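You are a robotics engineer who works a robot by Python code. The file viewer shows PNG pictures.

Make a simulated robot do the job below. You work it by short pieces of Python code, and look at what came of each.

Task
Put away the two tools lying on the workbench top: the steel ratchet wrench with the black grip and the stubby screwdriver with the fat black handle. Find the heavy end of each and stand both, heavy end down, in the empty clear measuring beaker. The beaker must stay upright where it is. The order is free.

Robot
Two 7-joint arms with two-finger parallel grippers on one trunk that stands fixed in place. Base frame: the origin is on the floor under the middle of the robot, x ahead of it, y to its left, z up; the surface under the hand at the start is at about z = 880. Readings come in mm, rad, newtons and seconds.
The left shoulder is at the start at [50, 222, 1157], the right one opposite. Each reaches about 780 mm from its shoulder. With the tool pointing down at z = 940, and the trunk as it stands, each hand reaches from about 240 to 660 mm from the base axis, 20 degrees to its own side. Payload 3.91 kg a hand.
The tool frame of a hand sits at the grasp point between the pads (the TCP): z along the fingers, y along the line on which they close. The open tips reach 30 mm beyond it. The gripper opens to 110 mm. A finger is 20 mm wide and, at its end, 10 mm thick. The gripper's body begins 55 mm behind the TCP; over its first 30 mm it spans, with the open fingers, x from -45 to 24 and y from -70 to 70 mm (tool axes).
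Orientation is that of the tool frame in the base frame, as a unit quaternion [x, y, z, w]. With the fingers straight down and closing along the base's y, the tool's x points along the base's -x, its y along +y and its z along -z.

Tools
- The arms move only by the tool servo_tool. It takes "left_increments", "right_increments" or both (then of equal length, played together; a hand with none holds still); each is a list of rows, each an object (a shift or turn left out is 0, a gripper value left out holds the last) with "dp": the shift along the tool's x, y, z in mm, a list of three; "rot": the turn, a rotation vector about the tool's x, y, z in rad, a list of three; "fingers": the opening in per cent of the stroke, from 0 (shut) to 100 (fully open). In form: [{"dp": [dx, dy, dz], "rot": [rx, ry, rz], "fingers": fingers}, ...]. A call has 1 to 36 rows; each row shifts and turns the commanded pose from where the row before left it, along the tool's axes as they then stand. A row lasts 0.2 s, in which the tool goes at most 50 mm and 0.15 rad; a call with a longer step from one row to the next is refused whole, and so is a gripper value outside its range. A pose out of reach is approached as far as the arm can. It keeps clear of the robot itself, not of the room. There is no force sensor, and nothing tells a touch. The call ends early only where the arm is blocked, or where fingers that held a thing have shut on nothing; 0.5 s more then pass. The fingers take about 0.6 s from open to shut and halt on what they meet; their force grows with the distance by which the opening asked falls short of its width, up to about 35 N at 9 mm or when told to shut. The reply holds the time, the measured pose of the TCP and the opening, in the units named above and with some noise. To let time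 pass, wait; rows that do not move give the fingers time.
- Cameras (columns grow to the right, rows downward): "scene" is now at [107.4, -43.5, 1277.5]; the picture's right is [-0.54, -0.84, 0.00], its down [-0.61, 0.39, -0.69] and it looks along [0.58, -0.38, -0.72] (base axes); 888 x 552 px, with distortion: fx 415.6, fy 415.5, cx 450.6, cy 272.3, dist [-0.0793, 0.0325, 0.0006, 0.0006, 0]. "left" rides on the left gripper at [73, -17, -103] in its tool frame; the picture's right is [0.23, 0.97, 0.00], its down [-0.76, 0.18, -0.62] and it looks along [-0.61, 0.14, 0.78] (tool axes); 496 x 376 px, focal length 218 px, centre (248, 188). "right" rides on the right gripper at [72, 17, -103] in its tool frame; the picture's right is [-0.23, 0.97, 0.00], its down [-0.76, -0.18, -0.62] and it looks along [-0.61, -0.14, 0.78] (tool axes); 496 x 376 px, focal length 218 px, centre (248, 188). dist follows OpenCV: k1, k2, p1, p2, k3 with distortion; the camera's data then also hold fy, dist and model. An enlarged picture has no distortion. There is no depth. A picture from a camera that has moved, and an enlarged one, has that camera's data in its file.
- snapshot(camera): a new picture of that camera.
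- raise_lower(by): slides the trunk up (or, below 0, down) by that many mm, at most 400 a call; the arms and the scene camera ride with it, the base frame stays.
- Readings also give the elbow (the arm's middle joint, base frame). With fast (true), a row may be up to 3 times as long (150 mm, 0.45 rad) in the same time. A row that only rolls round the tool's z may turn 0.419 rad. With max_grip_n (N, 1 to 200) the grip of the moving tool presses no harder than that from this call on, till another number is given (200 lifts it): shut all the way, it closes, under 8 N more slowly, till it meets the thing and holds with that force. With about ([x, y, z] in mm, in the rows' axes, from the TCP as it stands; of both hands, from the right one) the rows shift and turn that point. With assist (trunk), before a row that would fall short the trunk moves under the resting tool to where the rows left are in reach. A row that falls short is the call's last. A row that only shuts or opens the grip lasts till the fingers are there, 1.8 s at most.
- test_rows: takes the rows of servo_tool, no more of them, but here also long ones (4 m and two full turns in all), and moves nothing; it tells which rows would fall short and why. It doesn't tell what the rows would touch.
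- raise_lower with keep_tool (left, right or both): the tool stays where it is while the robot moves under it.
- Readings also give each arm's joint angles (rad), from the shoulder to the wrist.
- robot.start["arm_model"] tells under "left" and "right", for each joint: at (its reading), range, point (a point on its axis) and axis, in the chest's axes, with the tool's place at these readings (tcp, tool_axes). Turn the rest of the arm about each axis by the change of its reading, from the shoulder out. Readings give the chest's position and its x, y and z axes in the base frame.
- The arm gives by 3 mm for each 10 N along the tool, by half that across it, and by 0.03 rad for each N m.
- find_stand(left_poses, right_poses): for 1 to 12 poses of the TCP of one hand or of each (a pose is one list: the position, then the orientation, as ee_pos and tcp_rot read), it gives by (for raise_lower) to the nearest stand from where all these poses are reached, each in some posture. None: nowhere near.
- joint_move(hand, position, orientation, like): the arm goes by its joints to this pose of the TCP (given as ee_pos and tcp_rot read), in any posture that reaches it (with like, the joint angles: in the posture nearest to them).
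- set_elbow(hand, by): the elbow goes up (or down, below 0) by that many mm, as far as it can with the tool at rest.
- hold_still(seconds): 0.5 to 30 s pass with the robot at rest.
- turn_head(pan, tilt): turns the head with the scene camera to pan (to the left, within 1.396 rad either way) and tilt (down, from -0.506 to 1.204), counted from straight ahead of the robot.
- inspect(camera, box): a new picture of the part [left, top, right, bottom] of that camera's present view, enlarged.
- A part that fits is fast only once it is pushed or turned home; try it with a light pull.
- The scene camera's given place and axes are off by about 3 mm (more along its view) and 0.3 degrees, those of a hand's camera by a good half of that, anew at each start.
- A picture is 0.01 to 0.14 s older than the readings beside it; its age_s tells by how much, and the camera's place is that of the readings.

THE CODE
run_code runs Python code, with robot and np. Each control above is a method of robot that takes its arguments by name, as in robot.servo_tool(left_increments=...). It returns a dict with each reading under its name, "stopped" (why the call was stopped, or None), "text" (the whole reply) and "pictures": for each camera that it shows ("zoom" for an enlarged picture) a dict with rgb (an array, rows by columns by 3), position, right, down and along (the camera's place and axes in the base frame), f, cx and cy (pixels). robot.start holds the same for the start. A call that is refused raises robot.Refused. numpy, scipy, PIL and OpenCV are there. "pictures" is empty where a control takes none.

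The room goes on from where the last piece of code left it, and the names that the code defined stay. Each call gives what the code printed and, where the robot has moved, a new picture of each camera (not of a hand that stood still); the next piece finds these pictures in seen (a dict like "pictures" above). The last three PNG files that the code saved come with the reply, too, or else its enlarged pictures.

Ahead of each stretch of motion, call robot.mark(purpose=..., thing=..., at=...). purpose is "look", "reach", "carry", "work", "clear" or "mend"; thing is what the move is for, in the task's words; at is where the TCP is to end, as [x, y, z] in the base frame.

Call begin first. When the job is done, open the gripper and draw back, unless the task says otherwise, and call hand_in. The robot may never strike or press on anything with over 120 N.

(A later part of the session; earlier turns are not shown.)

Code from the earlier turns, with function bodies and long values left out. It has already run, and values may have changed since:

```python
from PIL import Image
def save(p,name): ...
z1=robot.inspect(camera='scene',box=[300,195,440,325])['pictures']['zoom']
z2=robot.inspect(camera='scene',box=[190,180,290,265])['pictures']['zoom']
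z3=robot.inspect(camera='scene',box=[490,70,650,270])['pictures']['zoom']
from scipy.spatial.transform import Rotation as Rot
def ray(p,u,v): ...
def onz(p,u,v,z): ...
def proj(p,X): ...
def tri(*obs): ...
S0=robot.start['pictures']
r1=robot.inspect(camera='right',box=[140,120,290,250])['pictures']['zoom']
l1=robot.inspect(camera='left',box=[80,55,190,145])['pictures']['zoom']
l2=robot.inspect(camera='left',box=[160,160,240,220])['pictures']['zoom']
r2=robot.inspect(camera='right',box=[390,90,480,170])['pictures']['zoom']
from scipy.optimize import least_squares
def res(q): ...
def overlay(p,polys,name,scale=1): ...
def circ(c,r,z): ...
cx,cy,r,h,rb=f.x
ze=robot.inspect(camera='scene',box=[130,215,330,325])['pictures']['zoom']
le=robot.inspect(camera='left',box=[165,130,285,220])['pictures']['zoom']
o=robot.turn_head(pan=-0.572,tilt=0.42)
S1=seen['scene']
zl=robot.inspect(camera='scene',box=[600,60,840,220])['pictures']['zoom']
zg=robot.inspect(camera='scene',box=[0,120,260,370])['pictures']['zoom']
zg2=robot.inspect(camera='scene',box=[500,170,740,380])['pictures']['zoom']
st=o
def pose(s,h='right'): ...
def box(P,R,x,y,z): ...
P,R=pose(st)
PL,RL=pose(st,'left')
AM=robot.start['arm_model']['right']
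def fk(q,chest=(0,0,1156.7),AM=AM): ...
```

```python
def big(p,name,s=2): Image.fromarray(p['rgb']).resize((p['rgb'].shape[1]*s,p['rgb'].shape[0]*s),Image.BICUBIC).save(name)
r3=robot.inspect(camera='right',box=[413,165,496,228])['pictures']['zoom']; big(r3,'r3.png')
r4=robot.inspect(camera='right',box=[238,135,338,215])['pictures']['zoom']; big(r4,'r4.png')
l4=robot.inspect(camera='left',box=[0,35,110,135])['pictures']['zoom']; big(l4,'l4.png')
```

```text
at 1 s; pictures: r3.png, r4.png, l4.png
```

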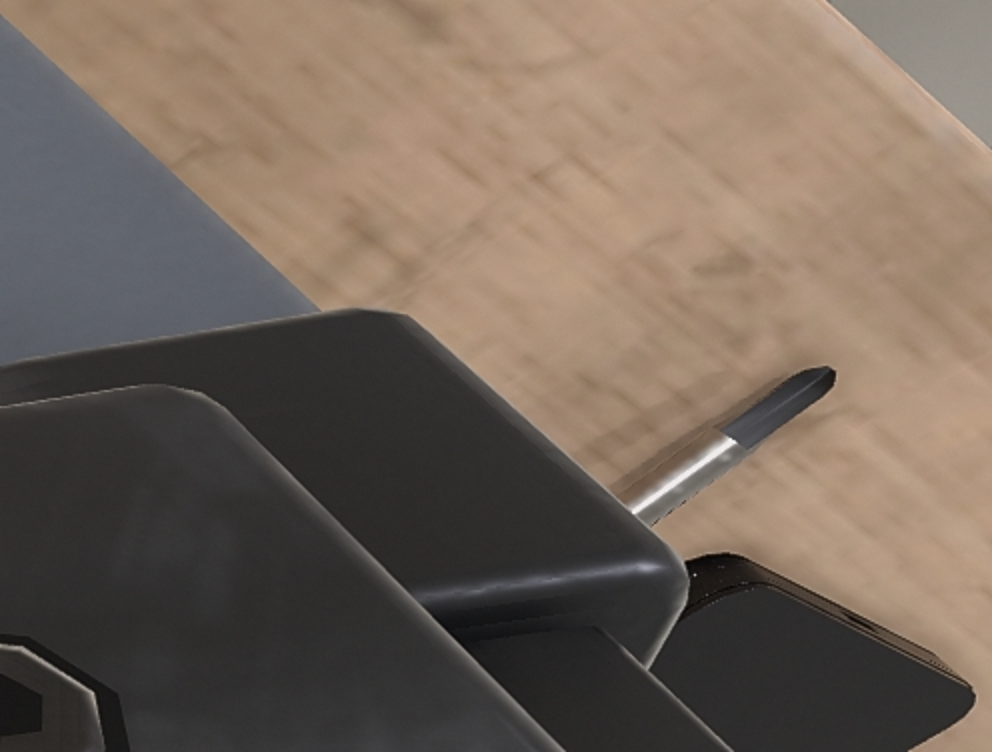

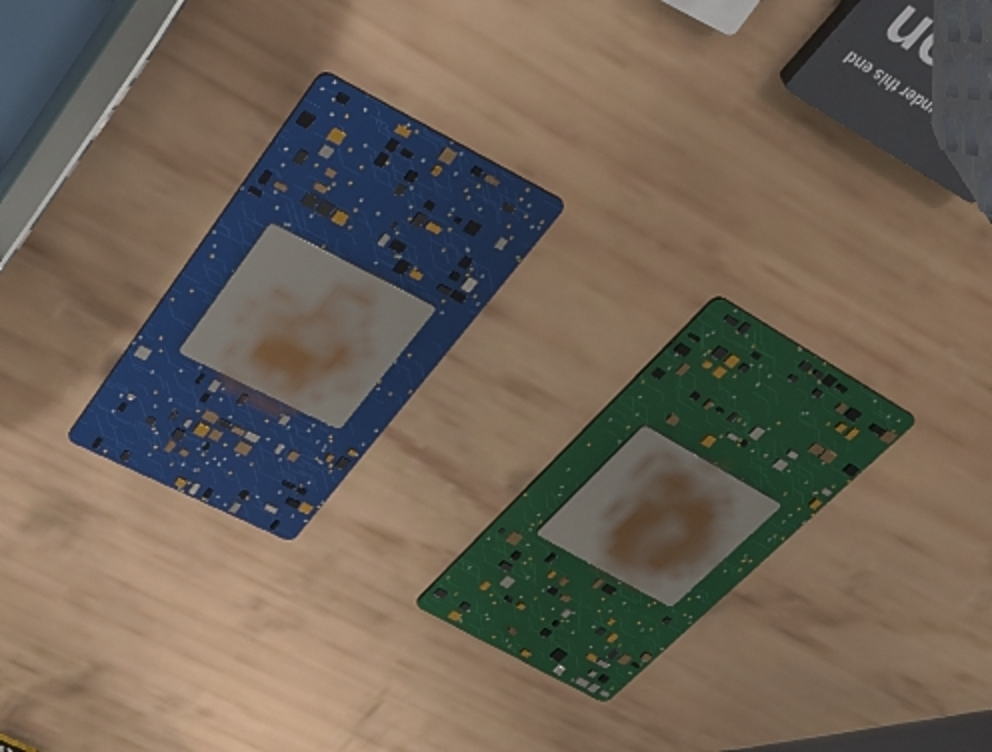

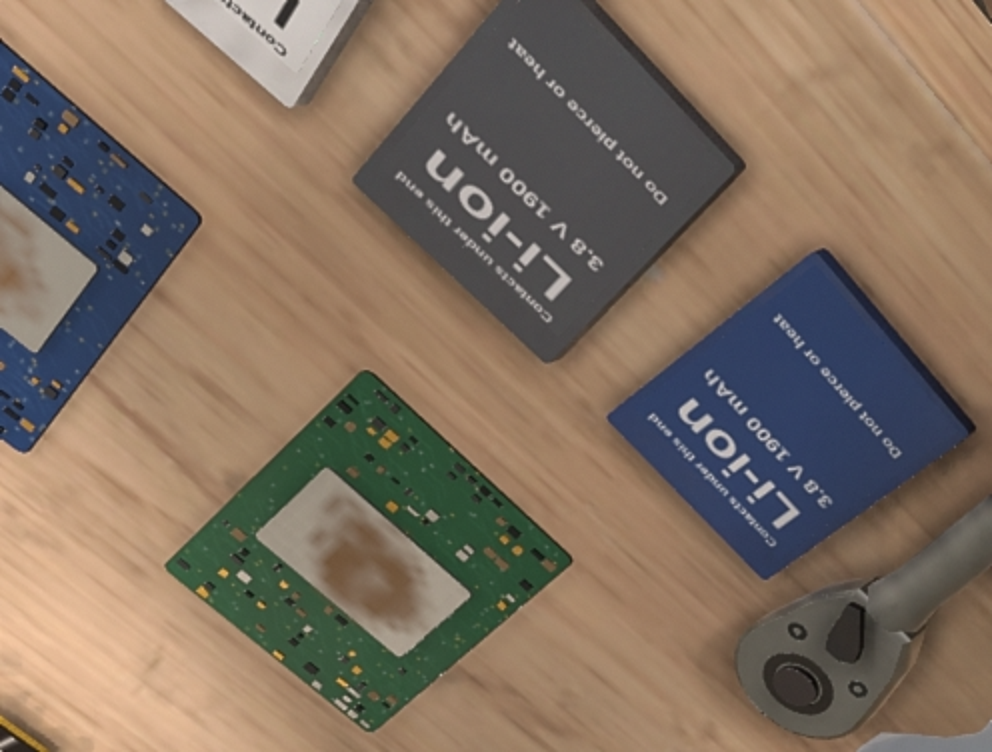

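```python
print('tip',tri((r3,834/2,374/2),(l2,331,122)),tri((r3,834/2,374/2),(z2,319,448)),tri((r3,834/2,374/2),(l2,331,122),(z2,319,448)))
print('black',tri((r3,735/2,440/2),(l2,296,139)))
for a,b in [((915,417),(574,561)),((718,295),(367,369)),((416,604),(164,567)),((604,702),(373,732)),((565,204),(203,217)),((501,244),(147,230)),((708,441),(392,506)),((485,586),(224,573))]:
    print(tri((r4,a[0]/2,a[1]/2),(l4,b[0]/2,b[1]/2)))
print('ratchet end',tri((r2,370,72),(l1,381,89)),tri((r2,370,72),(z1,325,478)))
print('ratchet ring',tri((r2,170,245),(l1,268,186)),tri((r2,170,245),(z1,401,308)))
# widths
def width(p,a,b,X):
    o,d1=ray(p,*a);o,d2=ray(p,*b);return np.linalg.norm(d1-d2)*np.linalg.norm(X-o)
print('sd handle w',width(z2,(420,160),(585,232),np.array([685,-55,898])),width(l2,(135,180),(185,260),np.array([685,-55,898])))
print('sd collar',width(z2,(367,268),(500,325),np.array([665,-33,893])),width(l2,(210,146),(250,211),np.array([665,-33,893])))
print('shaft',width(z2,(378,345),(403,357),np.array([655,-20,890])))
print('ratchet grip',width(z1,(332,370),(400,397),np.array([465,-128,892])),width(r2,(263,110),(316,170),np.array([465,-128,892])))
print('ratchet head',width(l1,(110,255),(168,318),np.array([545,-206,900])),width(z1,(436,125),(528,150),np.array([545,-206,900])))
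for z in (895,898,901): print('sd butt', onz(l2,128,232,z),onz(z2,520,170,z), 'base',onz(l2,241,173,z-6),onz(z2,419,313,z-6))
print('head end',onz(l1,100,316,903),onz(z1,497,87,903))
for u,v in [(828,0),(992,150)]: X=onz(r3,u/2,v/2,880);print(X,(X[0]-X[1])*.7071)
for u,v in [(80,0),(450,335)]: X=onz(r2,u,v,880);print(X,(X[0]-X[1])*.7071)
```

```text
tip (array([635.065,  -1.33 , 893.004]), [2.4280798991603842, 2.428079899160567]) (array([639.658,   2.425, 887.898]), [3.199150667973214, 3.1991506679732433]) (array([636.221,   0.391, 889.804]), [3.9830840799991445, 1.7695104340993515, 3.0270021576246324])
black (array([644.628, -12.838, 894.736]), [2.598172019203402, 2.5981720192031683])
(array([ 538.744, -269.517,  885.85 ]), [1.7700782271643307, 1.770078227164098])
(array([ 501.986, -304.493,  886.455]), [1.8830432469988967, 1.8830432469989917])
(array([ 563.149, -367.807,  886.733]), [1.8723525081855947, 1.8723525081858474])
(array([ 600.12 , -332.858,  885.638]), [2.2779549311886136, 2.277954931188789])
(array([ 476.63 , -329.507,  886.33 ]), [2.1007806478542195, 2.1007806478540902])
(array([ 481.694, -341.418,  887.386]), [1.9613199932919119, 1.9613199932919094])
(array([ 534.098, -308.114,  887.258]), [2.0478658205530587, 2.047865820553084])
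(array([ 561.21 , -353.646,  887.073]), [1.87005405791666, 1.8700540579167881])
ratchet end (array([ 440.613, -103.556,  896.702]), [2.3636594380970553, 2.363659438097084]) (array([ 442.583, -101.454,  891.742]), [3.013458769970976, 3.0134587699708293])
ratchet ring (array([ 486.941, -148.142,  898.993]), [0.9464983577887336, 0.946498357788632]) (array([ 488.184, -146.909,  895.592]), [1.8729109195195557, 1.872910919519478])
sd handle w 37.78877937548035 35.45820958485109
sd collar 29.48107315078865 28.44297150391106
shaft 5.575232465619463
ratchet grip 21.348679845073715 23.408922141328517
ratchet head 32.25020204473377 31.69473084330337
sd butt [701.175 -70.022 895.   ] [702.108 -60.867 895.   ] base [666.86  -30.779 889.   ] [668.446 -27.502 889.   ]
sd butt [698.363 -69.426 898.   ] [697.444 -60.73  898.   ] base [664.346 -30.484 892.   ] [664.113 -27.626 892.   ]
sd butt [695.551 -68.829 901.   ] [692.779 -60.594 901.   ] base [661.832 -30.189 895.   ] [659.781 -27.749 895.   ]
head end [ 560.752 -223.776  903.   ] [ 558.708 -216.877  903.   ]
[573.051 -16.08  880.   ] 416.57454775035427
[608.831  19.465 880.   ] 416.7406174407838
[ 409.618 -179.566  880.   ] 416.6119598934366
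[563.032 -26.424 880.   ] 416.80465322233096
at 1 s; pictures: none, as the robot has not moved
```

```python
from scipy.spatial.transform import Slerp, RotationSpline
from scipy.interpolate import PchipInterpolator, CubicSpline
def ori(psi,t,roll=0):
    psi,t=np.radians([psi,t]);a=np.array([np.cos(psi),np.sin(psi),0]);up=np.array([0,0,1.])
    z=a*np.cos(t)-up*np.sin(t);x=-a*np.sin(t)-up*np.cos(t)
    return np.stack([x,np.cross(z,x),z],1)@Rot.from_rotvec([0,0,np.radians(roll)]).as_matrix()
def path(wps,vmax=38,wmax=0.11,nmin=3):
    Ps=np.array([w[0] for w in wps],float);Rs=Rot.from_matrix([w[1] for w in wps])
    d=[max(np.linalg.norm(Ps[i+1]-Ps[i])/vmax,(Rs[i].inv()*Rs[i+1]).magnitude()/wmax,1e-3) for i in range(len(wps)-1)]
    s=np.r_[0,np.cumsum(d)]
    fp=PchipInterpolator(s,Ps);fr=RotationSpline(s,Rs) if len(wps)>2 else Slerp(s,Rs)
    n=max(nmin,int(np.ceil(s[-1]))+2)
    while True:
        w=np.minimum(np.minimum(np.arange(1,n+1),np.arange(n,0,-1)),2.6);u=np.r_[0,np.cumsum(w)]/w.sum()*s[-1];u[-1]=s[-1]
        P=fp(u);R=fr(u)
        if np.linalg.norm(np.diff(P,axis=0),axis=1).max()<48 and (R[:-1].inv()*R[1:]).magnitude().max()<0.145: break
        n+=1
    return P,R.as_matrix()
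def rows_of(P,R,fing=None):
    rows=[]
    for i in range(len(P)-1):
        r={'dp':[float(a) for a in R[i].T@(P[i+1]-P[i])],'rot':[float(a) for a in Rot.from_matrix(R[i].T@R[i+1]).as_rotvec()]}
        if fing is not None: r['fingers']=float(fing[0]+(fing[1]-fing[0])*(i+1)/(len(P)-1))
        rows.append(r)
    return rows
lo,hi=np.array(AM['range']).T
def ik(P,R,q0,chest=(0,0,1156.7)):
    def r(q):
        p,Rm,_=fk(q,chest);return np.r_[(p-P),200*Rot.from_matrix(R.T@Rm).as_rotvec(),3*(q-q0)]
    f=least_squares(r,np.clip(q0,lo+1e-3,hi-1e-3),bounds=(lo,hi));return f.x,np.linalg.norm(f.fun[:6])
def sim(P,R,q,every=2):
    q=np.array(q,float)
    for i in range(len(P)):
        q,e=ik(P[i],R[i],q);pts=fk(q)[2]
        if i%every==0 or i==len(P)-1: print(i,P[i].round(),'q',q.round(2),'e%.1f'%e,'elb',pts[3].round(),'wr',pts[5].round(),'cam',(P[i]+R[i]@[72,17,-103]).round())
    return q
def show(s): print(s['stopped'],s['clock'],s['right_ee_pos'],s['right_opening'],'q',s['right_joint angles'],'elbow',s['right_elbow'],'chest',s['chest position'],'left',s['left_ee_pos'])
Rg=ori(-34,10); tips=np.array([651.5,-29,894.]); Pg=tips-30*Rg[:,2]
W1=(np.array([575,-70,985.]),ori(-20,48))
P,R=path([pose(st),W1]); q=sim(P,R,st['right_joint angles'])
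P2,R2=path([W1,(Pg-35*Rg[:,2]+[0,0,18],ori(-33,16)),(Pg,Rg)]); q=sim(P2,R2,q)
print(robot.test_rows(right_increments=rows_of(P,R)+rows_of(P2,R2))['text'])
```

```text
0 [ 354. -382. 1096.] q [-0.16  1.97  0.34  1.93 -1.14  1.58 -2.68] e0.0 elb [  88. -494. 1274.] wr [ 354. -382. 1286.] cam [ 282. -365. 1199.]
2 [ 377. -350. 1084.] q [-0.27  2.06  0.4   1.97 -1.15  1.42 -2.56] e0.0 elb [ 107. -481. 1293.] wr [ 363. -348. 1274.] cam [ 298. -329. 1182.]
4 [ 416. -295. 1065.] q [-0.45  2.25  0.5   2.01 -1.21  1.16 -2.31] e0.0 elb [ 150. -449. 1323.] wr [ 378. -287. 1251.] cam [ 327. -267. 1151.]
6 [ 455. -240. 1045.] q [-0.6   2.46  0.57  2.   -1.33  0.96 -2.01] e0.0 elb [ 199. -401. 1344.] wr [ 394. -224. 1225.] cam [ 357. -205. 1118.]
8 [ 494. -185. 1026.] q [-0.86  2.57  0.81  1.92 -1.61  1.04 -1.68] e0.1 elb [ 254. -372. 1314.] wr [ 412. -161. 1196.] cam [ 390. -142. 1085.]
10 [ 533. -129. 1006.] q [-1.15  2.57  1.09  1.86 -1.92  1.17 -1.5 ] e23.5 elb [ 291. -369. 1254.] wr [ 420. -126. 1169.] cam [ 425.  -79. 1051.]
12 [567. -81. 989.] q [-1.15  2.57  1.04  1.87 -2.08  1.01 -1.37] e74.4 elb [ 291. -370. 1253.] wr [ 418. -131. 1153.] cam [ 458.  -24. 1020.]
13 [575. -70. 985.] q [-1.15  2.57  1.03  1.87 -2.11  0.98 -1.35] e85.9 elb [ 291. -370. 1253.] wr [ 418. -132. 1150.] cam [ 466.  -12. 1013.]
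0 [575. -70. 985.] q [-1.15  2.57  1.03  1.87 -2.11  0.98 -1.35] e85.9 elb [ 291. -370. 1253.] wr [ 418. -132. 1150.] cam [ 466.  -12. 1013.]
2 [576. -35. 980.] q [-1.15  2.57  1.03  1.93 -2.22  0.98 -1.25] e117.9 elb [ 291. -370. 1253.] wr [ 403. -126. 1146.] cam [467.  28. 995.]
4 [581.  -3. 962.] q [-1.15  2.57  0.99  1.99 -2.4   1.   -1.11] e162.3 elb [ 291. -370. 1252.] wr [ 389. -126. 1133.] cam [478.  70. 953.]
6 [592.   6. 936.] q [-1.15  2.57  0.93  2.01 -2.56  1.01 -1.01] e196.9 elb [ 291. -371. 1251.] wr [ 384. -134. 1115.] cam [497.  85. 905.]
8 [616.  -4. 907.] q [-1.15  2.57  0.84  1.99 -2.7   0.99 -0.95] e221.2 elb [ 291. -372. 1249.] wr [ 391. -149. 1095.] cam [529.  74. 858.]
9 [627. -12. 899.] q [-1.15  2.57  0.81  1.97 -2.73  0.98 -0.94] e225.6 elb [ 291. -372. 1249.] wr [ 395. -155. 1090.] cam [542.  65. 846.]
right hand would fall short: row 10, 11, 12, 13, 14, 15, 16, 17, 18, 19, 20, 21, 22 (row 10: joint 1, 2 at its end (1 is at the shoulder); short by 30.0 mm and 0.052 rad; another posture of the arm reaches the last pose; with assist the robot looks for a place from which the rows are in reach)
at 1 s; pictures: scene
```

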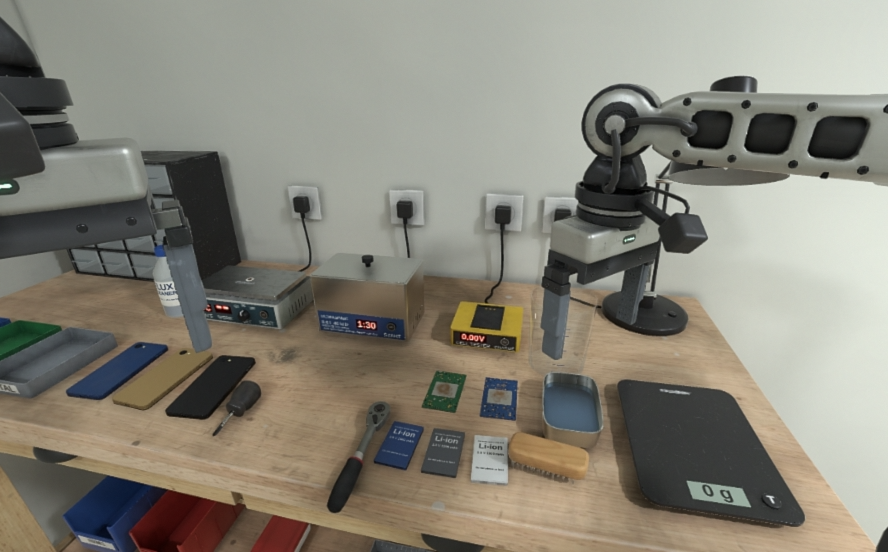

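```python
rng=np.random.default_rng(0)
def iks(P,R,n=24,chest=(0,0,1156.7)):
    out=[]
    mid=(lo+hi)/2;half=(hi-lo)/2
    for k in range(n):
        q0=lo+(hi-lo)*rng.random(7)
        def r(q):
            p,Rm,_=fk(q,chest);return np.r_[(p-P),200*Rot.from_matrix(R.T@Rm).as_rotvec(),2*((q-mid)/half)**3]
        f=least_squares(r,q0,bounds=(lo,hi),max_nfev=60)
        if np.linalg.norm(f.fun[:6])<1.5 and not any(np.abs(f.x-a).max()<0.25 for a in out): out.append(f.x)
    for q in out: print('  ',q.round(2),'margin %.2f'%np.minimum(q-lo,hi-q).min(),'elbow',fk(q,chest)[2][3].round())
    return out
for roll in (0,180):
    Rg=ori(-34,10,roll); Pg=tips-30*Rg[:,2]; print('sd',roll); iks(Pg,Rg,14)
    Rr=ori(-45,20,roll); print('ratchet',roll); iks(np.array([444,-108,903.]),Rr,14)
```

```text
sd 0
   [ 0.87 -0.36 -0.91  0.59  2.2   1.36 -1.46] margin 0.04 elbow [ 266. -102.  990.]
   [ 1.   -0.3  -1.33  0.59 -0.49 -1.46  1.79] margin 0.10 elbow [ 287. -116. 1010.]
   [ 1.29 -0.35 -2.2   0.59 -2.7   1.46 -1.07] margin 0.05 elbow [ 309. -104. 1068.]
ratchet 0
   [ 0.18 -0.14 -0.73  1.75 -1.21 -1.68  1.17] margin 0.26 elbow [ 118. -167.  872.]
   [ 1.57  0.01 -2.23  1.75  0.84 -2.01  2.65] margin 0.00 elbow [ 348. -208. 1145.]
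   [ 0.17 -0.16 -0.71  1.75  1.91  1.65 -1.98] margin 0.24 elbow [ 114. -162.  872.]
sd 180
   [ 1.28 -0.35 -2.19  0.59 -2.72  1.47  2.07] margin 0.05 elbow [ 309. -104. 1067.]
   [ 0.87 -0.36 -0.89  0.59  2.19  1.36  1.68] margin 0.04 elbow [ 266. -102.  990.]
   [ 1.01 -0.3  -1.37  0.59 -0.44 -1.46 -1.34] margin 0.10 elbow [ 289. -116. 1013.]
ratchet 180
   [ 0.16 -0.17 -0.71  1.75  1.9   1.64  1.16] margin 0.23 elbow [ 112. -160.  872.]
   [ 0.19 -0.13 -0.74  1.75 -1.2  -1.69 -1.96] margin 0.27 elbow [ 121. -170.  872.]
   [ 1.64 -0.05 -2.31  1.75 -2.2   1.93  2.72] margin 0.07 elbow [ 347. -191. 1164.]
   [ 1.66 -0.07 -2.33  1.75  0.97 -1.91 -0.41] margin 0.09 elbow [ 346. -187. 1169.]
at 1 s; pictures: none, as the robot has not moved
```

```python
def body_pts(q,chest=(0,0,1156.7)):
    p,Rm,pts=fk(q,chest);o=[]
    for s in np.linspace(0,1,7): o.append((pts[3]*(1-s)+pts[5]*s,42))
    for s in np.linspace(0.3,1,4): o.append((pts[1]*(1-s)+pts[3]*s,52))
    o.append((p+Rm@[0,0,-130],42));o.append((p+Rm@[82,19,-116],32))
    for y in (-45,0,45): o.append((p+Rm@[-5,y,-80],38))
    for y in (-35,35):
        for z in (-30,0,22): o.append((p+Rm@[0,y,z],14))
    return o
Lp=[(PL+RL@[0,y,z],13) for y in (-60,60) for z in (-50,-25,0,22)]+[(PL+RL@[-5,y,-80],40) for y in (-45,0,45)]+[(PL+RL@[82,-19,-116],32)]
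lamp=[362,-630,85,1200,1345]
def clear(q,chest=(0,0,1156.7)):
    B=body_pts(q,chest)
    dl=min(np.linalg.norm(a-b)-r-s for a,r in B for b,s in Lp)
    dla=min(np.hypot(max(np.hypot(a[0]-lamp[0],a[1]-lamp[1])-lamp[2],0),max(lamp[3]-a[2],a[2]-lamp[4],0))-r for a,r in B)
    return round(dl),round(dla),round(min(a[2]-r for a,r in B))
q0=np.array(st['right_joint angles'])
Rg=ori(-34,10,180); Pg=tips-30*Rg[:,2]
for W1 in [(np.array([590,-20,965.]),ori(-30,20,180)),(np.array([595,-60,975.]),ori(-25,20,180))]:
    q1,e=ik(*W1,np.array([0.95,-0.1,-1.35,1.0,-0.2,-1.5,-1.4]));print(q1,e)
    for s in np.linspace(0,1,11):
        q=q0+(q1-q0)*s;p,Rm,pts=fk(q);print(round(s,1),p.round(),Rm[:,2].round(2),'wr',pts[5].round(),'el',pts[3].round(),clear(q))
    P2,R2=path([W1,(Pg-22*Rg[:,2]+[0,0,14],ori(-34,12,180)),(Pg,Rg)]); q=sim(P2,R2,q1)
```

```text
[ 1.087 -0.033 -1.334  1.242 -0.195 -1.735 -1.576] 0.026646219802189456
0.0 [ 353. -383. 1095.] [-0.  0. -1.] wr [ 354. -383. 1285.] el [  88. -494. 1273.] (256, 82, 1059)
0.1 [ 402. -370. 1076.] [ 0.27  0.38 -0.88] wr [ 350. -442. 1243.] el [  72. -513. 1217.] (278, 58, 1027)
0.2 [ 459. -365. 1072.] [ 0.55  0.58 -0.6 ] wr [ 354. -476. 1185.] el [  70. -520. 1158.] (293, 28, 1017)
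0.3 [ 514. -369. 1068.] [ 0.77  0.58 -0.27] wr [ 369. -480. 1120.] el [  83. -513. 1099.] (293, 61, 1009)
0.4 [ 566. -372. 1053.] [ 0.9   0.43 -0.03] wr [ 394. -453. 1059.] el [ 109. -493. 1047.] (291, 125, 976)
0.5 [ 612. -357. 1023.] [0.98 0.21 0.06] wr [ 426. -397. 1011.] el [ 145. -462. 1006.] (286, 188, 947)
0.6 [ 647. -315.  986.] [1.   0.01 0.02] wr [ 457. -317.  982.] el [ 187. -420.  980.] (270, 238, 926)
0.7 [ 665. -248.  954.] [ 0.99 -0.13 -0.11] wr [ 478. -222.  974.] el [ 230. -370.  970.] (223, 258, 914)
0.8 [ 662. -166.  938.] [ 0.94 -0.24 -0.24] wr [ 483. -121.  984.] el [ 268. -313.  975.] (161, 281, 914)
0.9 [636. -86. 942.] [ 0.88 -0.34 -0.33] wr [ 469.  -21. 1005.] el [ 298. -253.  994.] (113, 308, 919)
1.0 [590. -20. 965.] [ 0.81 -0.47 -0.34] wr [ 435.   69. 1030.] el [ 315. -193. 1023.] (84, 335, 943)
0 [590. -20. 965.] q [ 1.09 -0.03 -1.33  1.24 -0.19 -1.73 -1.58] e0.0 elb [ 315. -193. 1023.] wr [ 435.   69. 1030.] cam [ 519.    1. 1068.]
2 [598.  -4. 938.] q [ 1.06 -0.15 -1.4   1.01 -0.27 -1.68 -1.47] e0.0 elb [ 306. -158. 1018.] wr [443.  95. 988.] cam [ 521.   25. 1035.]
4 [620.  -6. 905.] q [ 1.05 -0.28 -1.45  0.65 -0.34 -1.52 -1.34] e0.0 elb [ 294. -120. 1018.] wr [465.  98. 940.] cam [538.  29. 995.]
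5 [627. -12. 899.] q [ 1.04 -0.29 -1.46  0.59 -0.35 -1.47 -1.31] e0.0 elb [ 292. -117. 1018.] wr [472.  92. 932.] cam [544.  23. 988.]
[ 1.086  0.149 -1.32   1.444 -0.156 -1.674 -1.633] 0.040505716227378495
0.0 [ 353. -383. 1095.] [-0.  0. -1.] wr [ 354. -383. 1285.] el [  88. -494. 1273.] (256, 82, 1059)
0.1 [ 398. -365. 1077.] [ 0.26  0.37 -0.89] wr [ 349. -435. 1246.] el [  72. -512. 1223.] (271, 65, 1028)
0.2 [ 450. -353. 1076.] [ 0.52  0.59 -0.62] wr [ 351. -465. 1195.] el [  69. -520. 1168.] (277, 39, 1022)
0.3 [ 502. -351. 1081.] [ 0.73  0.62 -0.3 ] wr [ 363. -469. 1138.] el [  79. -516. 1115.] (280, 57, 1023)
0.4 [ 550. -353. 1076.] [ 0.87  0.49 -0.04] wr [ 385. -446. 1084.] el [ 102. -502. 1066.] (273, 108, 999)
0.5 [ 594. -344. 1058.] [0.95 0.29 0.09] wr [ 412. -399. 1041.] el [ 135. -477. 1027.] (267, 164, 975)
0.6 [ 628. -314. 1028.] [0.99 0.09 0.08] wr [ 440. -331. 1014.] el [ 174. -443.  999.] (253, 211, 947)
0.7 [ 650. -262.  998.] [ 1.   -0.07 -0.03] wr [ 460. -248. 1003.] el [ 216. -401.  986.] (220, 232, 934)
0.8 [ 652. -193.  975.] [ 0.97 -0.18 -0.17] wr [ 468. -159. 1008.] el [ 256. -354.  986.] (156, 249, 934)
0.9 [ 633. -121.  967.] [ 0.92 -0.28 -0.29] wr [ 459.  -69. 1022.] el [ 290. -302.  999.] (102, 270, 946)
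1.0 [595. -60. 975.] [ 0.85 -0.4  -0.34] wr [ 433.   16. 1040.] el [ 315. -247. 1023.] (74, 297, 953)
0 [595. -60. 975.] q [ 1.09  0.15 -1.32  1.44 -0.16 -1.67 -1.63] e0.0 elb [ 315. -247. 1023.] wr [ 433.   16. 1040.] cam [ 522.  -45. 1078.]
2 [598. -16. 947.] q [ 1.07 -0.07 -1.39  1.13 -0.26 -1.68 -1.51] e0.0 elb [ 311. -182. 1018.] wr [ 440.   76. 1000.] cam [ 522.    9. 1045.]
4 [617.  -4. 907.] q [ 1.05 -0.28 -1.45  0.68 -0.34 -1.54 -1.35] e0.0 elb [ 294. -122. 1018.] wr [463. 100. 943.] cam [535.  31. 998.]
5 [627. -12. 899.] q [ 1.04 -0.29 -1.46  0.59 -0.35 -1.47 -1.31] e0.0 elb [ 292. -117. 1018.] wr [472.  92. 932.] cam [544.  23. 988.]
at 1 s; pictures: none, as the robot has not moved
```

```python
print('cleaner',onz(S1,319,331,880),onz(S1,410,343,880),onz(S1,413,285,985),onz(S1,309,276,985))
def obst(q,chest=(0,0,1156.7)):
    B=body_pts(q,chest);o=[]
    for c,r,h in [((507,-512),53,1010),((735,-365),75,1000),((790,-310),75,1000)]:
        o.append(round(min(np.hypot(max(np.hypot(a[0]-c[0],a[1]-c[1])-r,0),max(a[2]-h,0))-s for a,s in B)))
    return o
W1=(np.array([590,-30,975.]),ori(-30,20,180))
q1,e=ik(*W1,np.array([1.2,-0.1,-1.55,1.2,0.0,-1.6,-1.4]));print(q1,e)
for W0 in [(np.array([440,-200,1085.]),ori(10,60,10)),(np.array([450,-170,1090.]),ori(30,45,10)),(np.array([430,-220,1060.]),ori(0,70,20))]:
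    P,R=path([pose(st),W0]); qa=sim(P,R,st['right_joint angles'],20)
    for s in np.linspace(0,1,11):
        q=qa+(q1-qa)*s;p,Rm,pts=fk(q);print(round(s,1),p.round(),Rm[:,2].round(2),'wr',pts[5].round(),'el',pts[3].round(),clear(q),obst(q))
```

```text
cleaner [ 830.856 -205.867  880.   ] [ 699.231 -336.363  880.   ] [ 719.326 -357.917  985.   ] [ 861.253 -209.641  985.   ]
[ 1.239  0.024 -1.518  1.294  0.035 -1.762 -1.447] 0.014331643705297535
0 [ 354. -382. 1096.] q [-0.16  1.97  0.34  1.93 -1.14  1.58 -2.68] e0.0 elb [  88. -494. 1274.] wr [ 354. -382. 1286.] cam [ 282. -365. 1199.]
8 [ 440. -200. 1085.] q [-0.47  2.38  0.61  2.16 -1.44  0.84 -1.98] e0.0 elb [ 166. -420. 1348.] wr [ 346. -217. 1250.] cam [ 326. -190. 1140.]
0.0 [ 440. -200. 1085.] [ 0.49  0.09 -0.87] wr [ 346. -217. 1250.] el [ 166. -420. 1348.] (77, 150, 1049) [223, 232, 265]
0.1 [ 474. -249. 1124.] [ 0.63  0.33 -0.7 ] wr [ 354. -311. 1258.] el [ 118. -468. 1311.] (154, 144, 1075) [183, 202, 239]
0.2 [ 503. -310. 1159.] [ 0.81  0.43 -0.4 ] wr [ 349. -392. 1234.] el [  83. -502. 1255.] (204, 98, 1105) [143, 181, 221]
0.3 [ 526. -379. 1169.] [ 0.94  0.34 -0.07] wr [ 348. -445. 1183.] el [  69. -518. 1187.] (261, 58, 1092) [102, 165, 210]
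0.4 [ 548. -435. 1142.] [0.98 0.12 0.14] wr [ 361. -458. 1116.] el [  78. -517. 1117.] (314, 70, 1055) [57, 138, 190]
0.5 [ 576. -452. 1083.] [ 0.98 -0.13  0.16] wr [ 390. -427. 1052.] el [ 110. -497. 1056.] (340, 121, 1004) [20, 85, 146]
0.6 [ 609. -414. 1015.] [ 0.95 -0.3   0.04] wr [ 428. -358. 1007.] el [ 158. -460. 1012.] (306, 186, 960) [-12, 11, 80]
0.7 [ 636. -329.  963.] [ 0.92 -0.36 -0.14] wr [ 461. -261.  989.] el [ 213. -409.  992.] (238, 224, 927) [84, 0, 32]
0.8 [ 644. -219.  939.] [ 0.88 -0.37 -0.29] wr [ 476. -149.  995.] el [ 267. -348.  995.] (163, 243, 913) [186, 48, 62]
0.9 [ 627. -113.  945.] [ 0.84 -0.39 -0.37] wr [ 467.  -39. 1016.] el [ 309. -280. 1020.] (104, 272, 919) [200, 148, 136]
1.0 [590. -30. 975.] [ 0.81 -0.47 -0.34] wr [ 435.   59. 1040.] el [ 332. -209. 1061.] (63, 311, 953) [249, 239, 223]
0 [ 354. -382. 1096.] q [-0.16  1.97  0.34  1.93 -1.14  1.58 -2.68] e0.0 elb [  88. -494. 1274.] wr [ 354. -382. 1286.] cam [ 282. -365. 1199.]
10 [ 450. -170. 1090.] q [-0.54  2.22  0.63  2.24 -1.71  0.58 -2.15] e0.0 elb [ 161. -452. 1311.] wr [ 334. -237. 1224.] cam [ 331. -205. 1115.]
0.0 [ 450. -170. 1090.] [ 0.61  0.35 -0.71] wr [ 334. -237. 1224.] el [ 161. -452. 1311.] (73, 131, 1056) [231, 231, 254]
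0.1 [ 480. -229. 1130.] [ 0.73  0.48 -0.5 ] wr [ 342. -320. 1224.] el [ 114. -489. 1273.] (146, 135, 1086) [178, 197, 228]
0.2 [ 504. -298. 1162.] [ 0.86  0.48 -0.19] wr [ 342. -389. 1198.] el [  81. -512. 1218.] (207, 100, 1101) [134, 178, 215]
0.3 [ 523. -368. 1168.] [0.94 0.33 0.1 ] wr [ 345. -431. 1149.] el [  70. -520. 1154.] (252, 79, 1078) [91, 163, 206]
0.4 [ 543. -422. 1139.] [0.96 0.07 0.26] wr [ 360. -435. 1089.] el [  81. -511. 1089.] (291, 86, 1037) [50, 135, 186]
0.5 [ 570. -436. 1081.] [ 0.95 -0.18  0.25] wr [ 389. -401. 1034.] el [ 114. -487. 1034.] (309, 133, 982) [21, 81, 141]
0.6 [ 603. -397. 1016.] [ 0.93 -0.34  0.1 ] wr [ 425. -332.  997.] el [ 161. -448.  997.] (288, 210, 945) [9, 13, 78]
0.7 [ 630. -314.  966.] [ 0.91 -0.39 -0.1 ] wr [ 456. -238.  985.] el [ 216. -398.  982.] (222, 237, 930) [101, 11, 39]
0.8 [ 638. -208.  944.] [ 0.88 -0.39 -0.27] wr [ 470. -134.  995.] el [ 268. -339.  990.] (153, 253, 917) [190, 61, 72]
0.9 [ 623. -107.  948.] [ 0.84 -0.4  -0.36] wr [ 462.  -31. 1017.] el [ 309. -275. 1018.] (102, 277, 923) [204, 155, 143]
1.0 [590. -30. 975.] [ 0.81 -0.47 -0.34] wr [ 435.   59. 1040.] el [ 332. -209. 1061.] (63, 311, 953) [249, 239, 223]
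0 [ 354. -382. 1096.] q [-0.16  1.97  0.34  1.93 -1.14  1.58 -2.68] e0.0 elb [  88. -494. 1274.] wr [ 354. -382. 1286.] cam [ 282. -365. 1199.]
7 [ 430. -220. 1060.] q [-0.51  2.43  0.56  2.1  -1.29  0.92 -1.77] e0.0 elb [ 178. -408. 1352.] wr [ 365. -220. 1239.] cam [ 337. -179. 1136.]
0.0 [ 430. -220. 1060.] [ 0.34  0.   -0.94] wr [ 365. -220. 1239.] el [ 178. -408. 1352.] (97, 152, 1021) [206, 242, 277]
0.1 [ 469. -266. 1098.] [ 0.53  0.28 -0.8 ] wr [ 368. -319. 1250.] el [ 126. -460. 1320.] (153, 139, 1047) [169, 204, 232]
0.2 [ 503. -326. 1132.] [ 0.76  0.4  -0.5 ] wr [ 357. -403. 1227.] el [  87. -498. 1265.] (211, 90, 1077) [129, 171, 218]
0.3 [ 527. -395. 1142.] [ 0.93  0.33 -0.18] wr [ 351. -457. 1175.] el [  69. -517. 1197.] (281, 48, 1076) [87, 149, 201]
0.4 [ 549. -449. 1114.] [0.99 0.11 0.04] wr [ 360. -470. 1107.] el [  76. -518. 1125.] (341, 71, 1040) [41, 122, 182]
0.5 [ 575. -463. 1056.] [ 0.99 -0.13  0.08] wr [ 387. -439. 1042.] el [ 106. -499. 1062.] (355, 113, 993) [-2, 74, 143]
0.6 [ 607. -423.  991.] [ 0.96 -0.29 -0.03] wr [ 425. -368.  996.] el [ 153. -464. 1015.] (320, 182, 949) [-21, 13, 86]
0.7 [ 634. -336.  943.] [ 0.92 -0.35 -0.19] wr [ 459. -269.  978.] el [ 210. -413.  992.] (250, 223, 908) [77, -2, 34]
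0.8 [ 642. -224.  925.] [ 0.87 -0.36 -0.33] wr [ 477. -155.  987.] el [ 265. -351.  994.] (172, 242, 898) [186, 46, 62]
0.9 [ 627. -116.  938.] [ 0.83 -0.39 -0.39] wr [ 468.  -41. 1012.] el [ 308. -281. 1019.] (108, 271, 912) [200, 146, 135]
1.0 [590. -30. 975.] [ 0.81 -0.47 -0.34] wr [ 435.   59. 1040.] el [ 332. -209. 1061.] (63, 311, 953) [249, 239, 223]
at 1 s; pictures: none, as the robot has not moved
```

```python
from scipy.optimize import minimize
LpA=np.array([a for a,_ in Lp]);LpR=np.array([r for _,r in Lp])
OB=np.array([[507,-512,53,1010],[735,-365,75,1000],[790,-310,75,1000]])
def clr(q):
    B=body_pts(q);A=np.array([a for a,_ in B]);r=np.array([b for _,b in B])
    dl=(np.linalg.norm(A[:,None]-LpA[None],axis=2)-r[:,None]-LpR[None]).min()
    dla=(np.hypot(np.maximum(np.hypot(A[:,0]-lamp[0],A[:,1]-lamp[1])-lamp[2],0),np.maximum(np.maximum(lamp[3]-A[:,2],A[:,2]-lamp[4]),0))-r).min()
    do=min((np.hypot(np.maximum(np.hypot(A[:,0]-o[0],A[:,1]-o[1])-o[2],0),np.maximum(A[:,2]-o[3],0))-r).min() for o in OB)
    return np.array([dl,dla,do,(A[:,2]-r).min()-880])
def cost(qm):
    c=0;prev=fk(q0)
    for s in (0.2,0.4,0.6,0.8,1):
        q=q0+(qm-q0)*s;f=fk(q)
        c+=np.linalg.norm(f[0]-prev[0])+100*Rot.from_matrix(prev[1].T@f[1]).magnitude();prev=f
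        c+=0.5*(np.maximum(np.array([85,80,100,90])-clr(q),0)**2).sum()
    c+=np.linalg.norm(W1[0]-prev[0])+100*Rot.from_matrix(prev[1].T@W1[1]).magnitude()
    return c+8*((qm-q1)**2).sum()
bnds=[(0,1.6),(0.2,1.05),(-1.8,0.5),(1.2,2.35),(-1.5,1.2),(-1.8,-0.75),(-2.8,0)]
f=minimize(cost,np.array([0.8,0.9,-0.9,2.0,-0.4,-0.9,-1.8]),bounds=bnds,method='SLSQP',options={'maxiter':40});qm=f.x;print(qm,f.fun)
for s in np.linspace(0,1,11):
    q=q0+(qm-q0)*s;p,Rm,pts=fk(q);print(round(s,1),p.round(),Rm[:,2].round(2),'wr',pts[5].round(),'el',pts[3].round(),clr(q).round())
P,R=path([fk(qm)[:2],W1]);sim(P,R,qm)
```

```text
[ 1.25   1.05  -1.681  2.202 -0.502 -0.94  -1.797] 863.4596550977009
0.0 [ 353. -383. 1095.] [-0.  0. -1.] wr [ 354. -383. 1285.] el [  88. -494. 1273.] [256.  82. 128. 179.]
0.1 [ 371. -363. 1070.] [ 0.15  0.24 -0.96] wr [ 343. -408. 1253.] el [  71. -505. 1248.] [257.  88. 119. 146.]
0.2 [ 394. -339. 1056.] [ 0.3   0.44 -0.85] wr [ 336. -422. 1217.] el [  62. -513. 1220.] [255.  79. 114. 125.]
0.3 [ 418. -312. 1051.] [ 0.45  0.59 -0.67] wr [ 333. -423. 1179.] el [  61. -518. 1191.] [240.  80. 106. 117.]
0.4 [ 443. -285. 1053.] [ 0.57  0.67 -0.48] wr [ 333. -412. 1144.] el [  67. -520. 1164.] [224.  97. 113. 118.]
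0.5 [ 465. -260. 1058.] [ 0.68  0.68 -0.29] wr [ 336. -389. 1112.] el [  79. -518. 1138.] [210. 120. 132. 120.]
0.6 [ 484. -237. 1062.] [ 0.76  0.64 -0.13] wr [ 340. -359. 1087.] el [  99. -514. 1118.] [185. 142. 145. 112.]
0.7 [ 499. -215. 1062.] [ 0.83  0.56 -0.03] wr [ 342. -322. 1067.] el [ 122. -507. 1103.] [161. 155. 163. 107.]
0.8 [ 508. -195. 1056.] [0.88 0.47 0.02] wr [ 340. -284. 1053.] el [ 149. -497. 1095.] [139. 144. 174. 103.]
0.9 [ 511. -177. 1045.] [0.93 0.37 0.01] wr [ 335. -248. 1043.] el [ 178. -485. 1095.] [120. 131. 179.  97.]
1.0 [ 508. -165. 1032.] [ 0.96  0.27 -0.02] wr [ 325. -216. 1035.] el [ 206. -470. 1102.] [106. 117. 181.  90.]
0 [ 508. -165. 1032.] q [ 1.25  1.05 -1.68  2.2  -0.5  -0.94 -1.8 ] e0.0 elb [ 206. -470. 1102.] wr [ 325. -216. 1035.] cam [ 405. -175. 1105.]
2 [ 517. -150. 1025.] q [ 1.23  0.93 -1.66  2.17 -0.43 -1.11 -1.8 ] e0.0 elb [ 232. -449. 1090.] wr [ 330. -184. 1032.] cam [ 416. -155. 1101.]
4 [ 533. -124. 1014.] q [ 1.19  0.72 -1.6   2.07 -0.34 -1.35 -1.78] e0.0 elb [ 270. -403. 1068.] wr [ 344. -127. 1029.] cam [ 436. -120. 1096.]
6 [ 549.  -98. 1003.] q [ 1.15  0.52 -1.54  1.91 -0.27 -1.54 -1.74] e0.0 elb [ 296. -351. 1048.] wr [ 363.  -71. 1029.] cam [ 458.  -86. 1090.]
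8 [565. -71. 992.] q [ 1.13  0.32 -1.47  1.72 -0.21 -1.66 -1.69] e0.0 elb [ 312. -296. 1035.] wr [ 387.  -18. 1032.] cam [ 481.  -55. 1086.]
10 [581. -45. 981.] q [ 1.12  0.12 -1.4   1.47 -0.17 -1.74 -1.62] e0.0 elb [ 319. -239. 1029.] wr [ 416.   32. 1037.] cam [ 505.  -25. 1081.]
12 [590. -30. 975.] q [ 1.12  0.01 -1.35  1.29 -0.15 -1.75 -1.57] e0.0 elb [ 320. -205. 1030.] wr [ 435.   59. 1040.] cam [ 519.   -9. 1078.]
at 1 s; pictures: none, as the robot has not moved
```

```python
robot.mark(purpose='reach',thing='the stubby screwdriver',at=[627,-12,899])
pm,Rm_,_=fk(qm)
st=robot.joint_move(hand='right',position=[float(a) for a in pm],orientation=[float(a) for a in Rot.from_matrix(Rm_).as_quat()],like=[float(a) for a in qm])
show(st); stA=st
P,R=path([pose(st),W1]);P2,R2=path([W1,(Pg-22*Rg[:,2]+[0,0,14],ori(-34,12,180)),(Pg,Rg)])
print(robot.test_rows(right_increments=rows_of(P,R)+rows_of(P2,R2))['text'])
```

```text
None 5.1 [507.4, -164.3, 1033.0] 109.8 q [1.197, 1.051, -1.618, 2.203, -0.492, -0.927, -1.827] elbow [199.6, -471.6, 1098.3] chest [-0.2, -0.7, 1156.8] left [403.4, 26.0, 1187.2]
every row is in reach
at 5 s; pictures: scene, right
```

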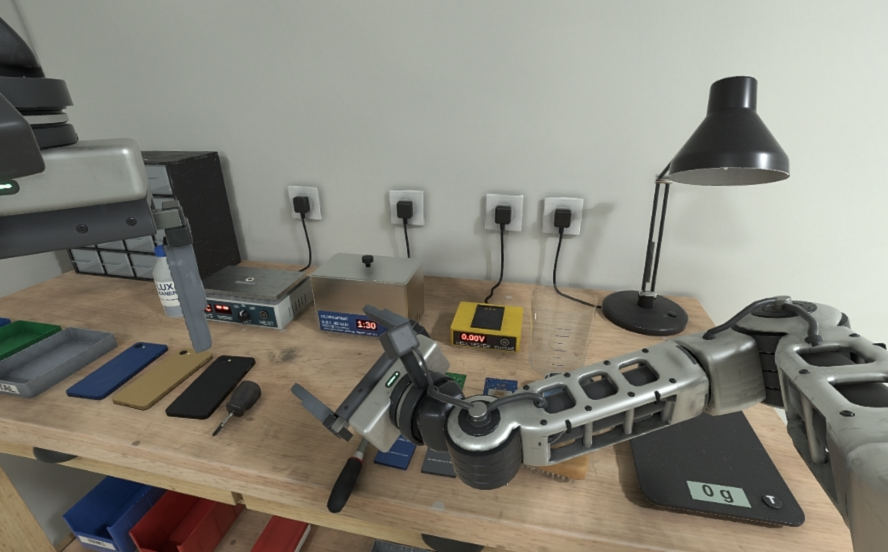

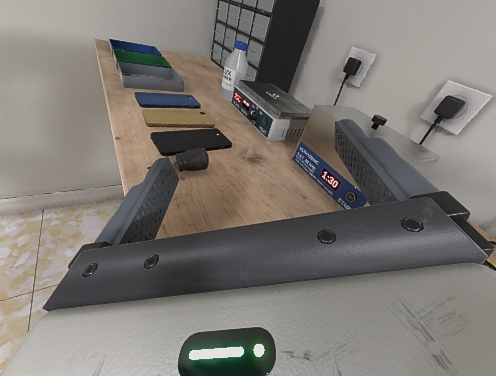

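```python
SA=dict(seen)
rA=robot.inspect(camera='right',box=[135,120,235,196])['pictures']['zoom']; big(rA,'rA.png')
rA2=robot.inspect(camera='right',box=[215,80,375,215])['pictures']['zoom']
zb=robot.inspect(camera='scene',box=[490,270,640,385])['pictures']['zoom']; save(zb,'zb.png')
zl=robot.inspect(camera='scene',box=[560,60,840,345])['pictures']['zoom']; save(zl,'zl.png')
```

```text
at 5 s; pictures: rA.png, zb.png, zl.png
```

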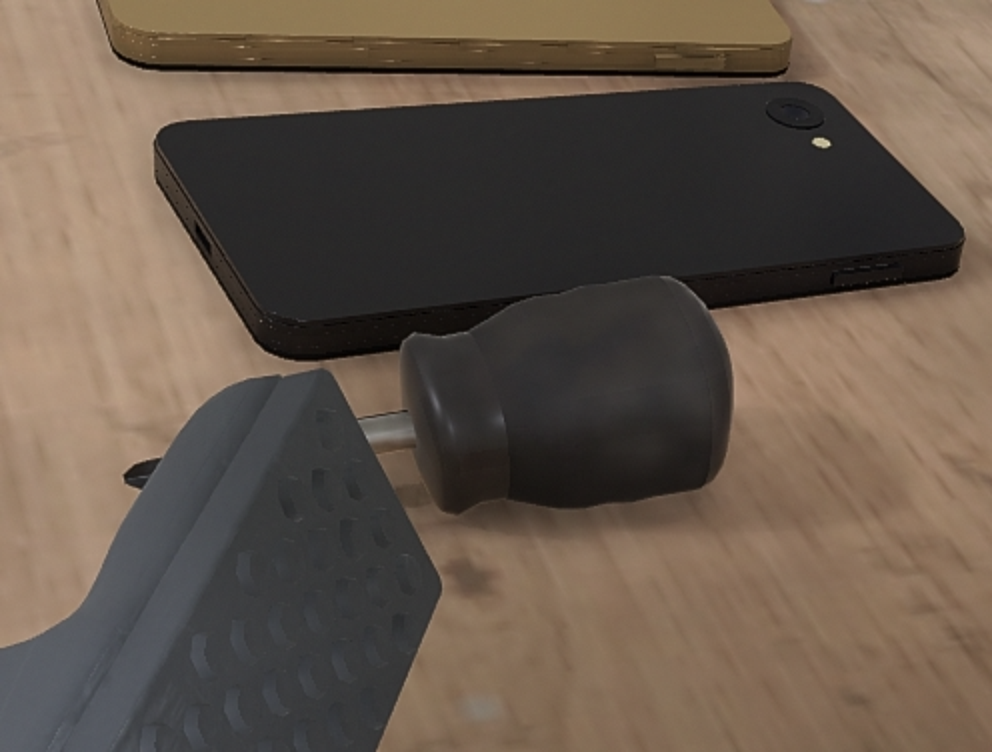

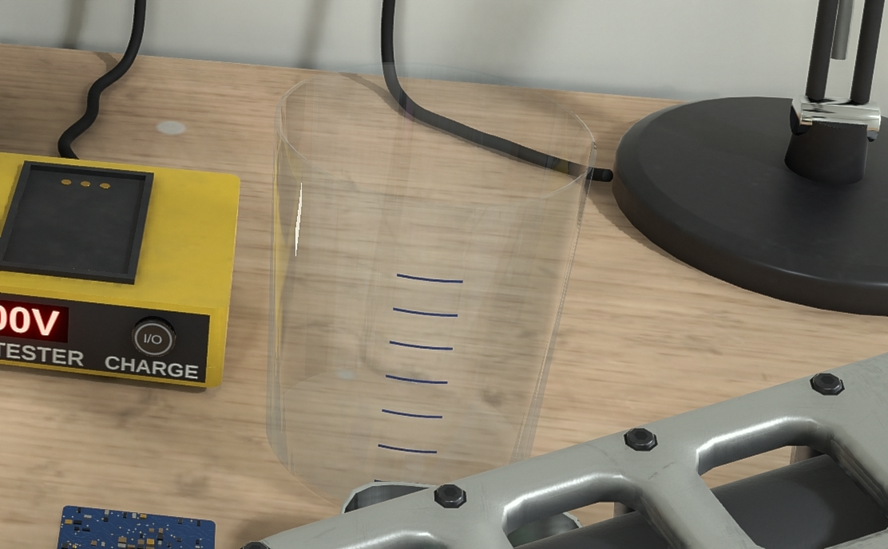

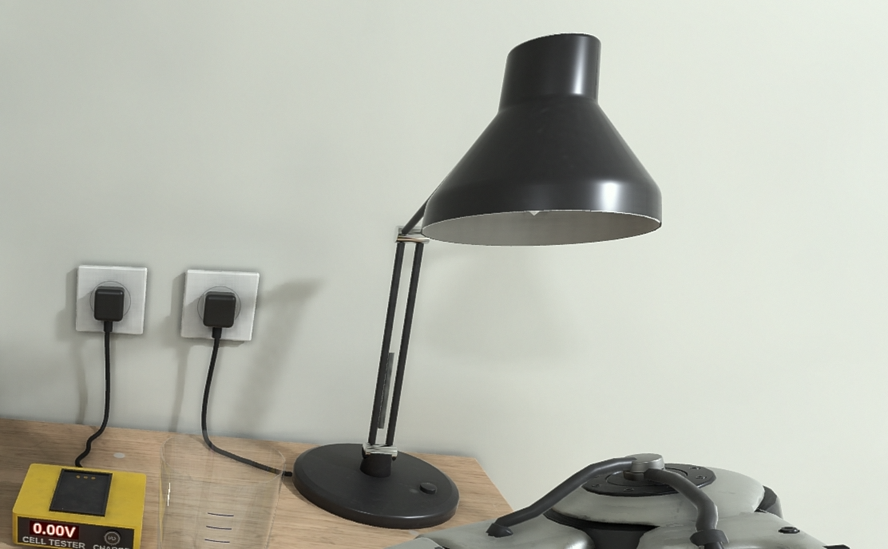

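```python
W1=(np.array([598,0,935.]),ori(-34,14,180))
P,R=path([pose(st),(np.array([565,-60,990.]),ori(-18,13,172)),W1]);sim(P,R,st['right_joint angles'])
rows=rows_of(P,R,(100,52))
t=robot.test_rows(right_increments=rows)['text'];print(t)
if 'every row' in t:
    st=robot.servo_tool(right_increments=rows);show(st);stB=st
    rB=robot.inspect(camera='right',box=[190,110,350,240])['pictures']['zoom']; big(rB,'rB.png')
```

```text
0 [ 507. -164. 1033.] q [ 1.2   1.05 -1.62  2.21 -0.49 -0.93 -1.83] e0.0 elb [ 203. -471. 1096.] wr [ 325. -216. 1036.] cam [ 405. -175. 1107.]
2 [ 516. -150. 1031.] q [ 1.2   0.93 -1.6   2.19 -0.39 -1.1  -1.85] e0.0 elb [ 229. -450. 1086.] wr [ 329. -183. 1040.] cam [ 415. -154. 1109.]
4 [ 531. -122. 1022.] q [ 1.17  0.71 -1.54  2.09 -0.27 -1.37 -1.85] e0.0 elb [ 270. -401. 1065.] wr [ 342. -123. 1043.] cam [ 437. -116. 1107.]
6 [ 548.  -91. 1007.] q [ 1.14  0.48 -1.49  1.91 -0.21 -1.57 -1.81] e0.0 elb [ 299. -343. 1045.] wr [ 363.  -62. 1042.] cam [ 461.  -78. 1099.]
8 [566. -58. 989.] q [ 1.11  0.25 -1.44  1.66 -0.22 -1.69 -1.72] e0.0 elb [ 314. -278. 1029.] wr [ 390.    0. 1032.] cam [ 484.  -39. 1084.]
10 [586. -22. 958.] q [ 1.08 -0.   -1.43  1.27 -0.27 -1.73 -1.56] e0.0 elb [ 313. -201. 1018.] wr [ 423.   65. 1003.] cam [ 506.    5. 1053.]
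12 [598.   0. 935.] q [ 1.07 -0.19 -1.41  0.93 -0.29 -1.68 -1.44] e0.0 elb [ 304. -145. 1020.] wr [445. 103. 981.] cam [ 520.   32. 1030.]
every row is in reach
None 8.0 [599.7, -0.6, 932.4] 57.0 q [1.063, -0.199, -1.414, 0.911, -0.295, -1.669, -1.435] elbow [303.8, -146.6, 1020.3] chest [-0.2, -0.9, 1157.0] left [403.4, 25.7, 1187.2]
at 8 s; pictures: scene, right, rB.png
```

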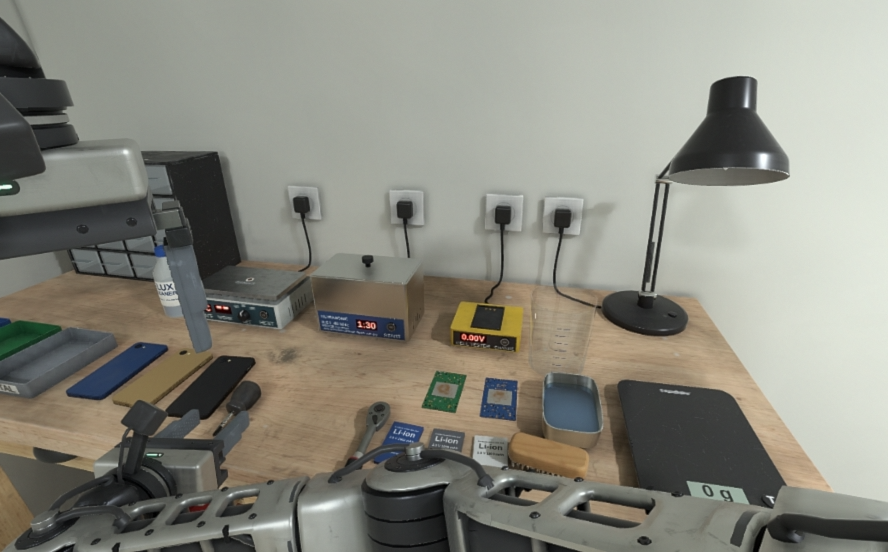

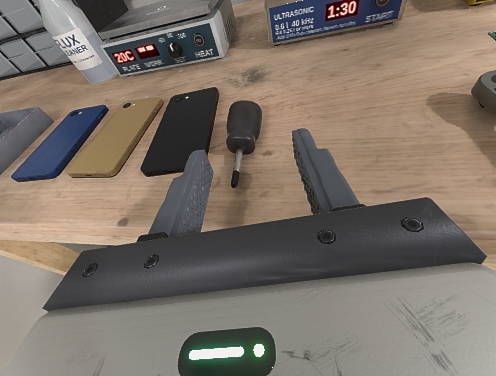

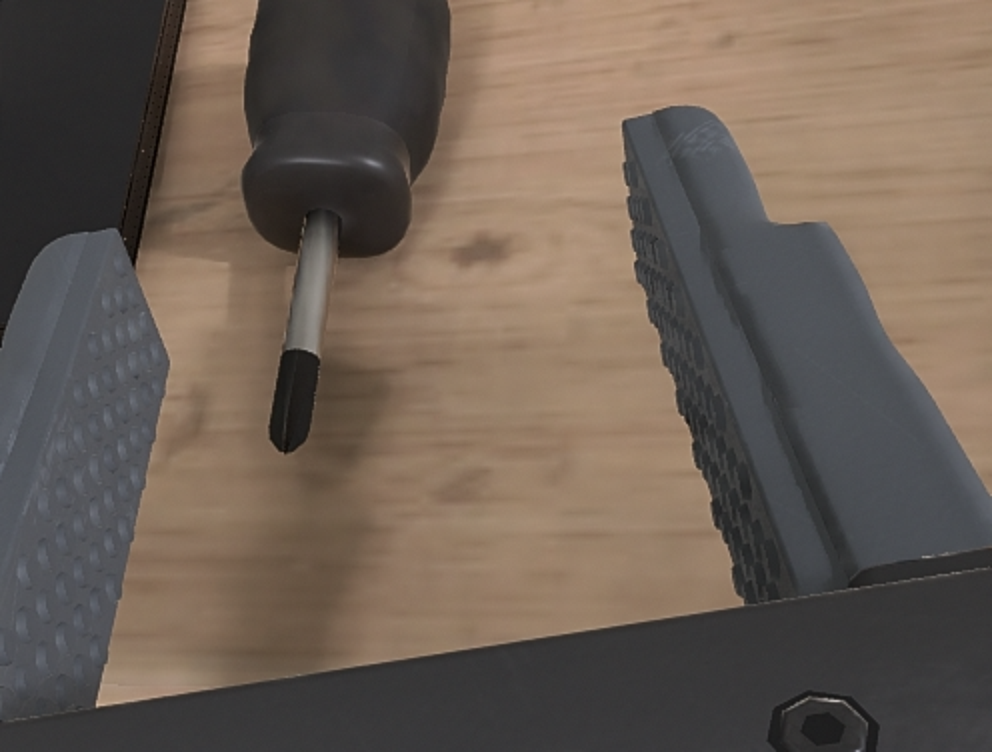

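```python
SB=dict(seen)
sn=robot.snapshot(camera='right');print(sn['text'],sn.keys())
print(rB['position'],SB['right']['position'],st['pictures'].get('right',{}).get('position'),sn['pictures']['right']['position'])
P,R=pose(st);print(R.T@(rB['position']-P),np.degrees(Rot.from_matrix(W1[1].T@R).as_rotvec()))
h=lambda p,u,v:(p,u/2,v/2)
pts_={'tip':[h(rA,124,477),h(rB,286,451),h(r3,834,374),(l2,331,122),(z2,319,448)],
'knot':[h(rA,470,577),h(rB,482,249),(l2,196,114),(z2,540,354)],
'base':[h(rA,414,429),h(rB,322,221),(l2,241,173),(z2,419,313)],
'black':[h(r3,735,440),h(rB,300,363),(l2,296,139),(z2,360,394)]}
for k,v in pts_.items():
    print(k,tri(*v[:2]),tri(*v),tri(v[1],v[-1]),sep='\n   ')
print('knot on 880',[onz(*a,880) for a in pts_['knot']])
rB2=robot.inspect(camera='right',box=[165,75,305,195])['pictures']['zoom']; big(rB2,'rB2.png')
zB=robot.inspect(camera='scene',box=[150,365,300,465])['pictures']['zoom']
overlay(zB,box(P,R,(-10,10),(28.5,38.5),(30,-55))+box(P,R,(-10,10),(-28.5,-38.5),(30,-55)),'o1.png')
overlay(rB,box(P,R,(-10,10),(28.5,38.5),(30,-55))+box(P,R,(-10,10),(-28.5,-38.5),(30,-55)),'o2.png',2)
```

```text
taken dict_keys(['stopped', 'text', 'taken', 'pictures'])
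[ 520.7   30.8 1026.9] [ 520.7   30.8 1026.9] None [ 520.7   30.8 1026.9]
[  71.882   18.635 -103.165] [-0.307  0.147  0.051]
tip
   (array([636.831,  -2.778, 887.359]), [0.9721591986445597, 0.9721591986446366])
   (array([636.113,  -0.933, 889.211]), [2.6704131007372274, 2.0453451326227734, 4.578854745070863, 0.9028491335531074, 3.489947217556805])
   (array([629.589,   0.192, 892.838]), [1.6261883571489355, 1.6261883571488638])
knot
   (array([651.929, -52.425, 880.277]), [0.7510140554493853, 0.7510140554495489])
   (array([651.117, -50.616, 880.182]), [2.4115267205460347, 1.3771060642999304, 1.0636912414124704, 3.29531778647149])
   (array([644.545, -47.822, 885.914]), [1.1868419571925457, 1.1868419571924487])
base
   (array([667.536, -33.354, 891.521]), [0.8065540299242725, 0.806554029924315])
   (array([666.864, -31.106, 890.895]), [2.790083307789148, 2.046879017438597, 1.2958795443455575, 3.60708800878898])
   (array([656.407, -28.422, 898.961]), [1.4463564582970594, 1.4463564582971542])
black
   (array([645.266, -12.632, 894.061]), [2.610552595387782, 2.6105525953877025])
   (array([644.629, -11.771, 892.602]), [4.193129637319776, 1.2864843452444228, 1.2791513408232151, 2.5513664552650974])
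   (array([640.404, -10.806, 894.378]), [0.9947659786487576, 0.9947659786487912])
knot on 880 [array([653.339, -52.09 , 880.   ]), array([651.181, -52.184, 880.   ]), array([649.923, -50.693, 880.   ]), array([650.838, -47.334, 880.   ])]
at 8 s; pictures: rB2.png, o1.png, o2.png
```

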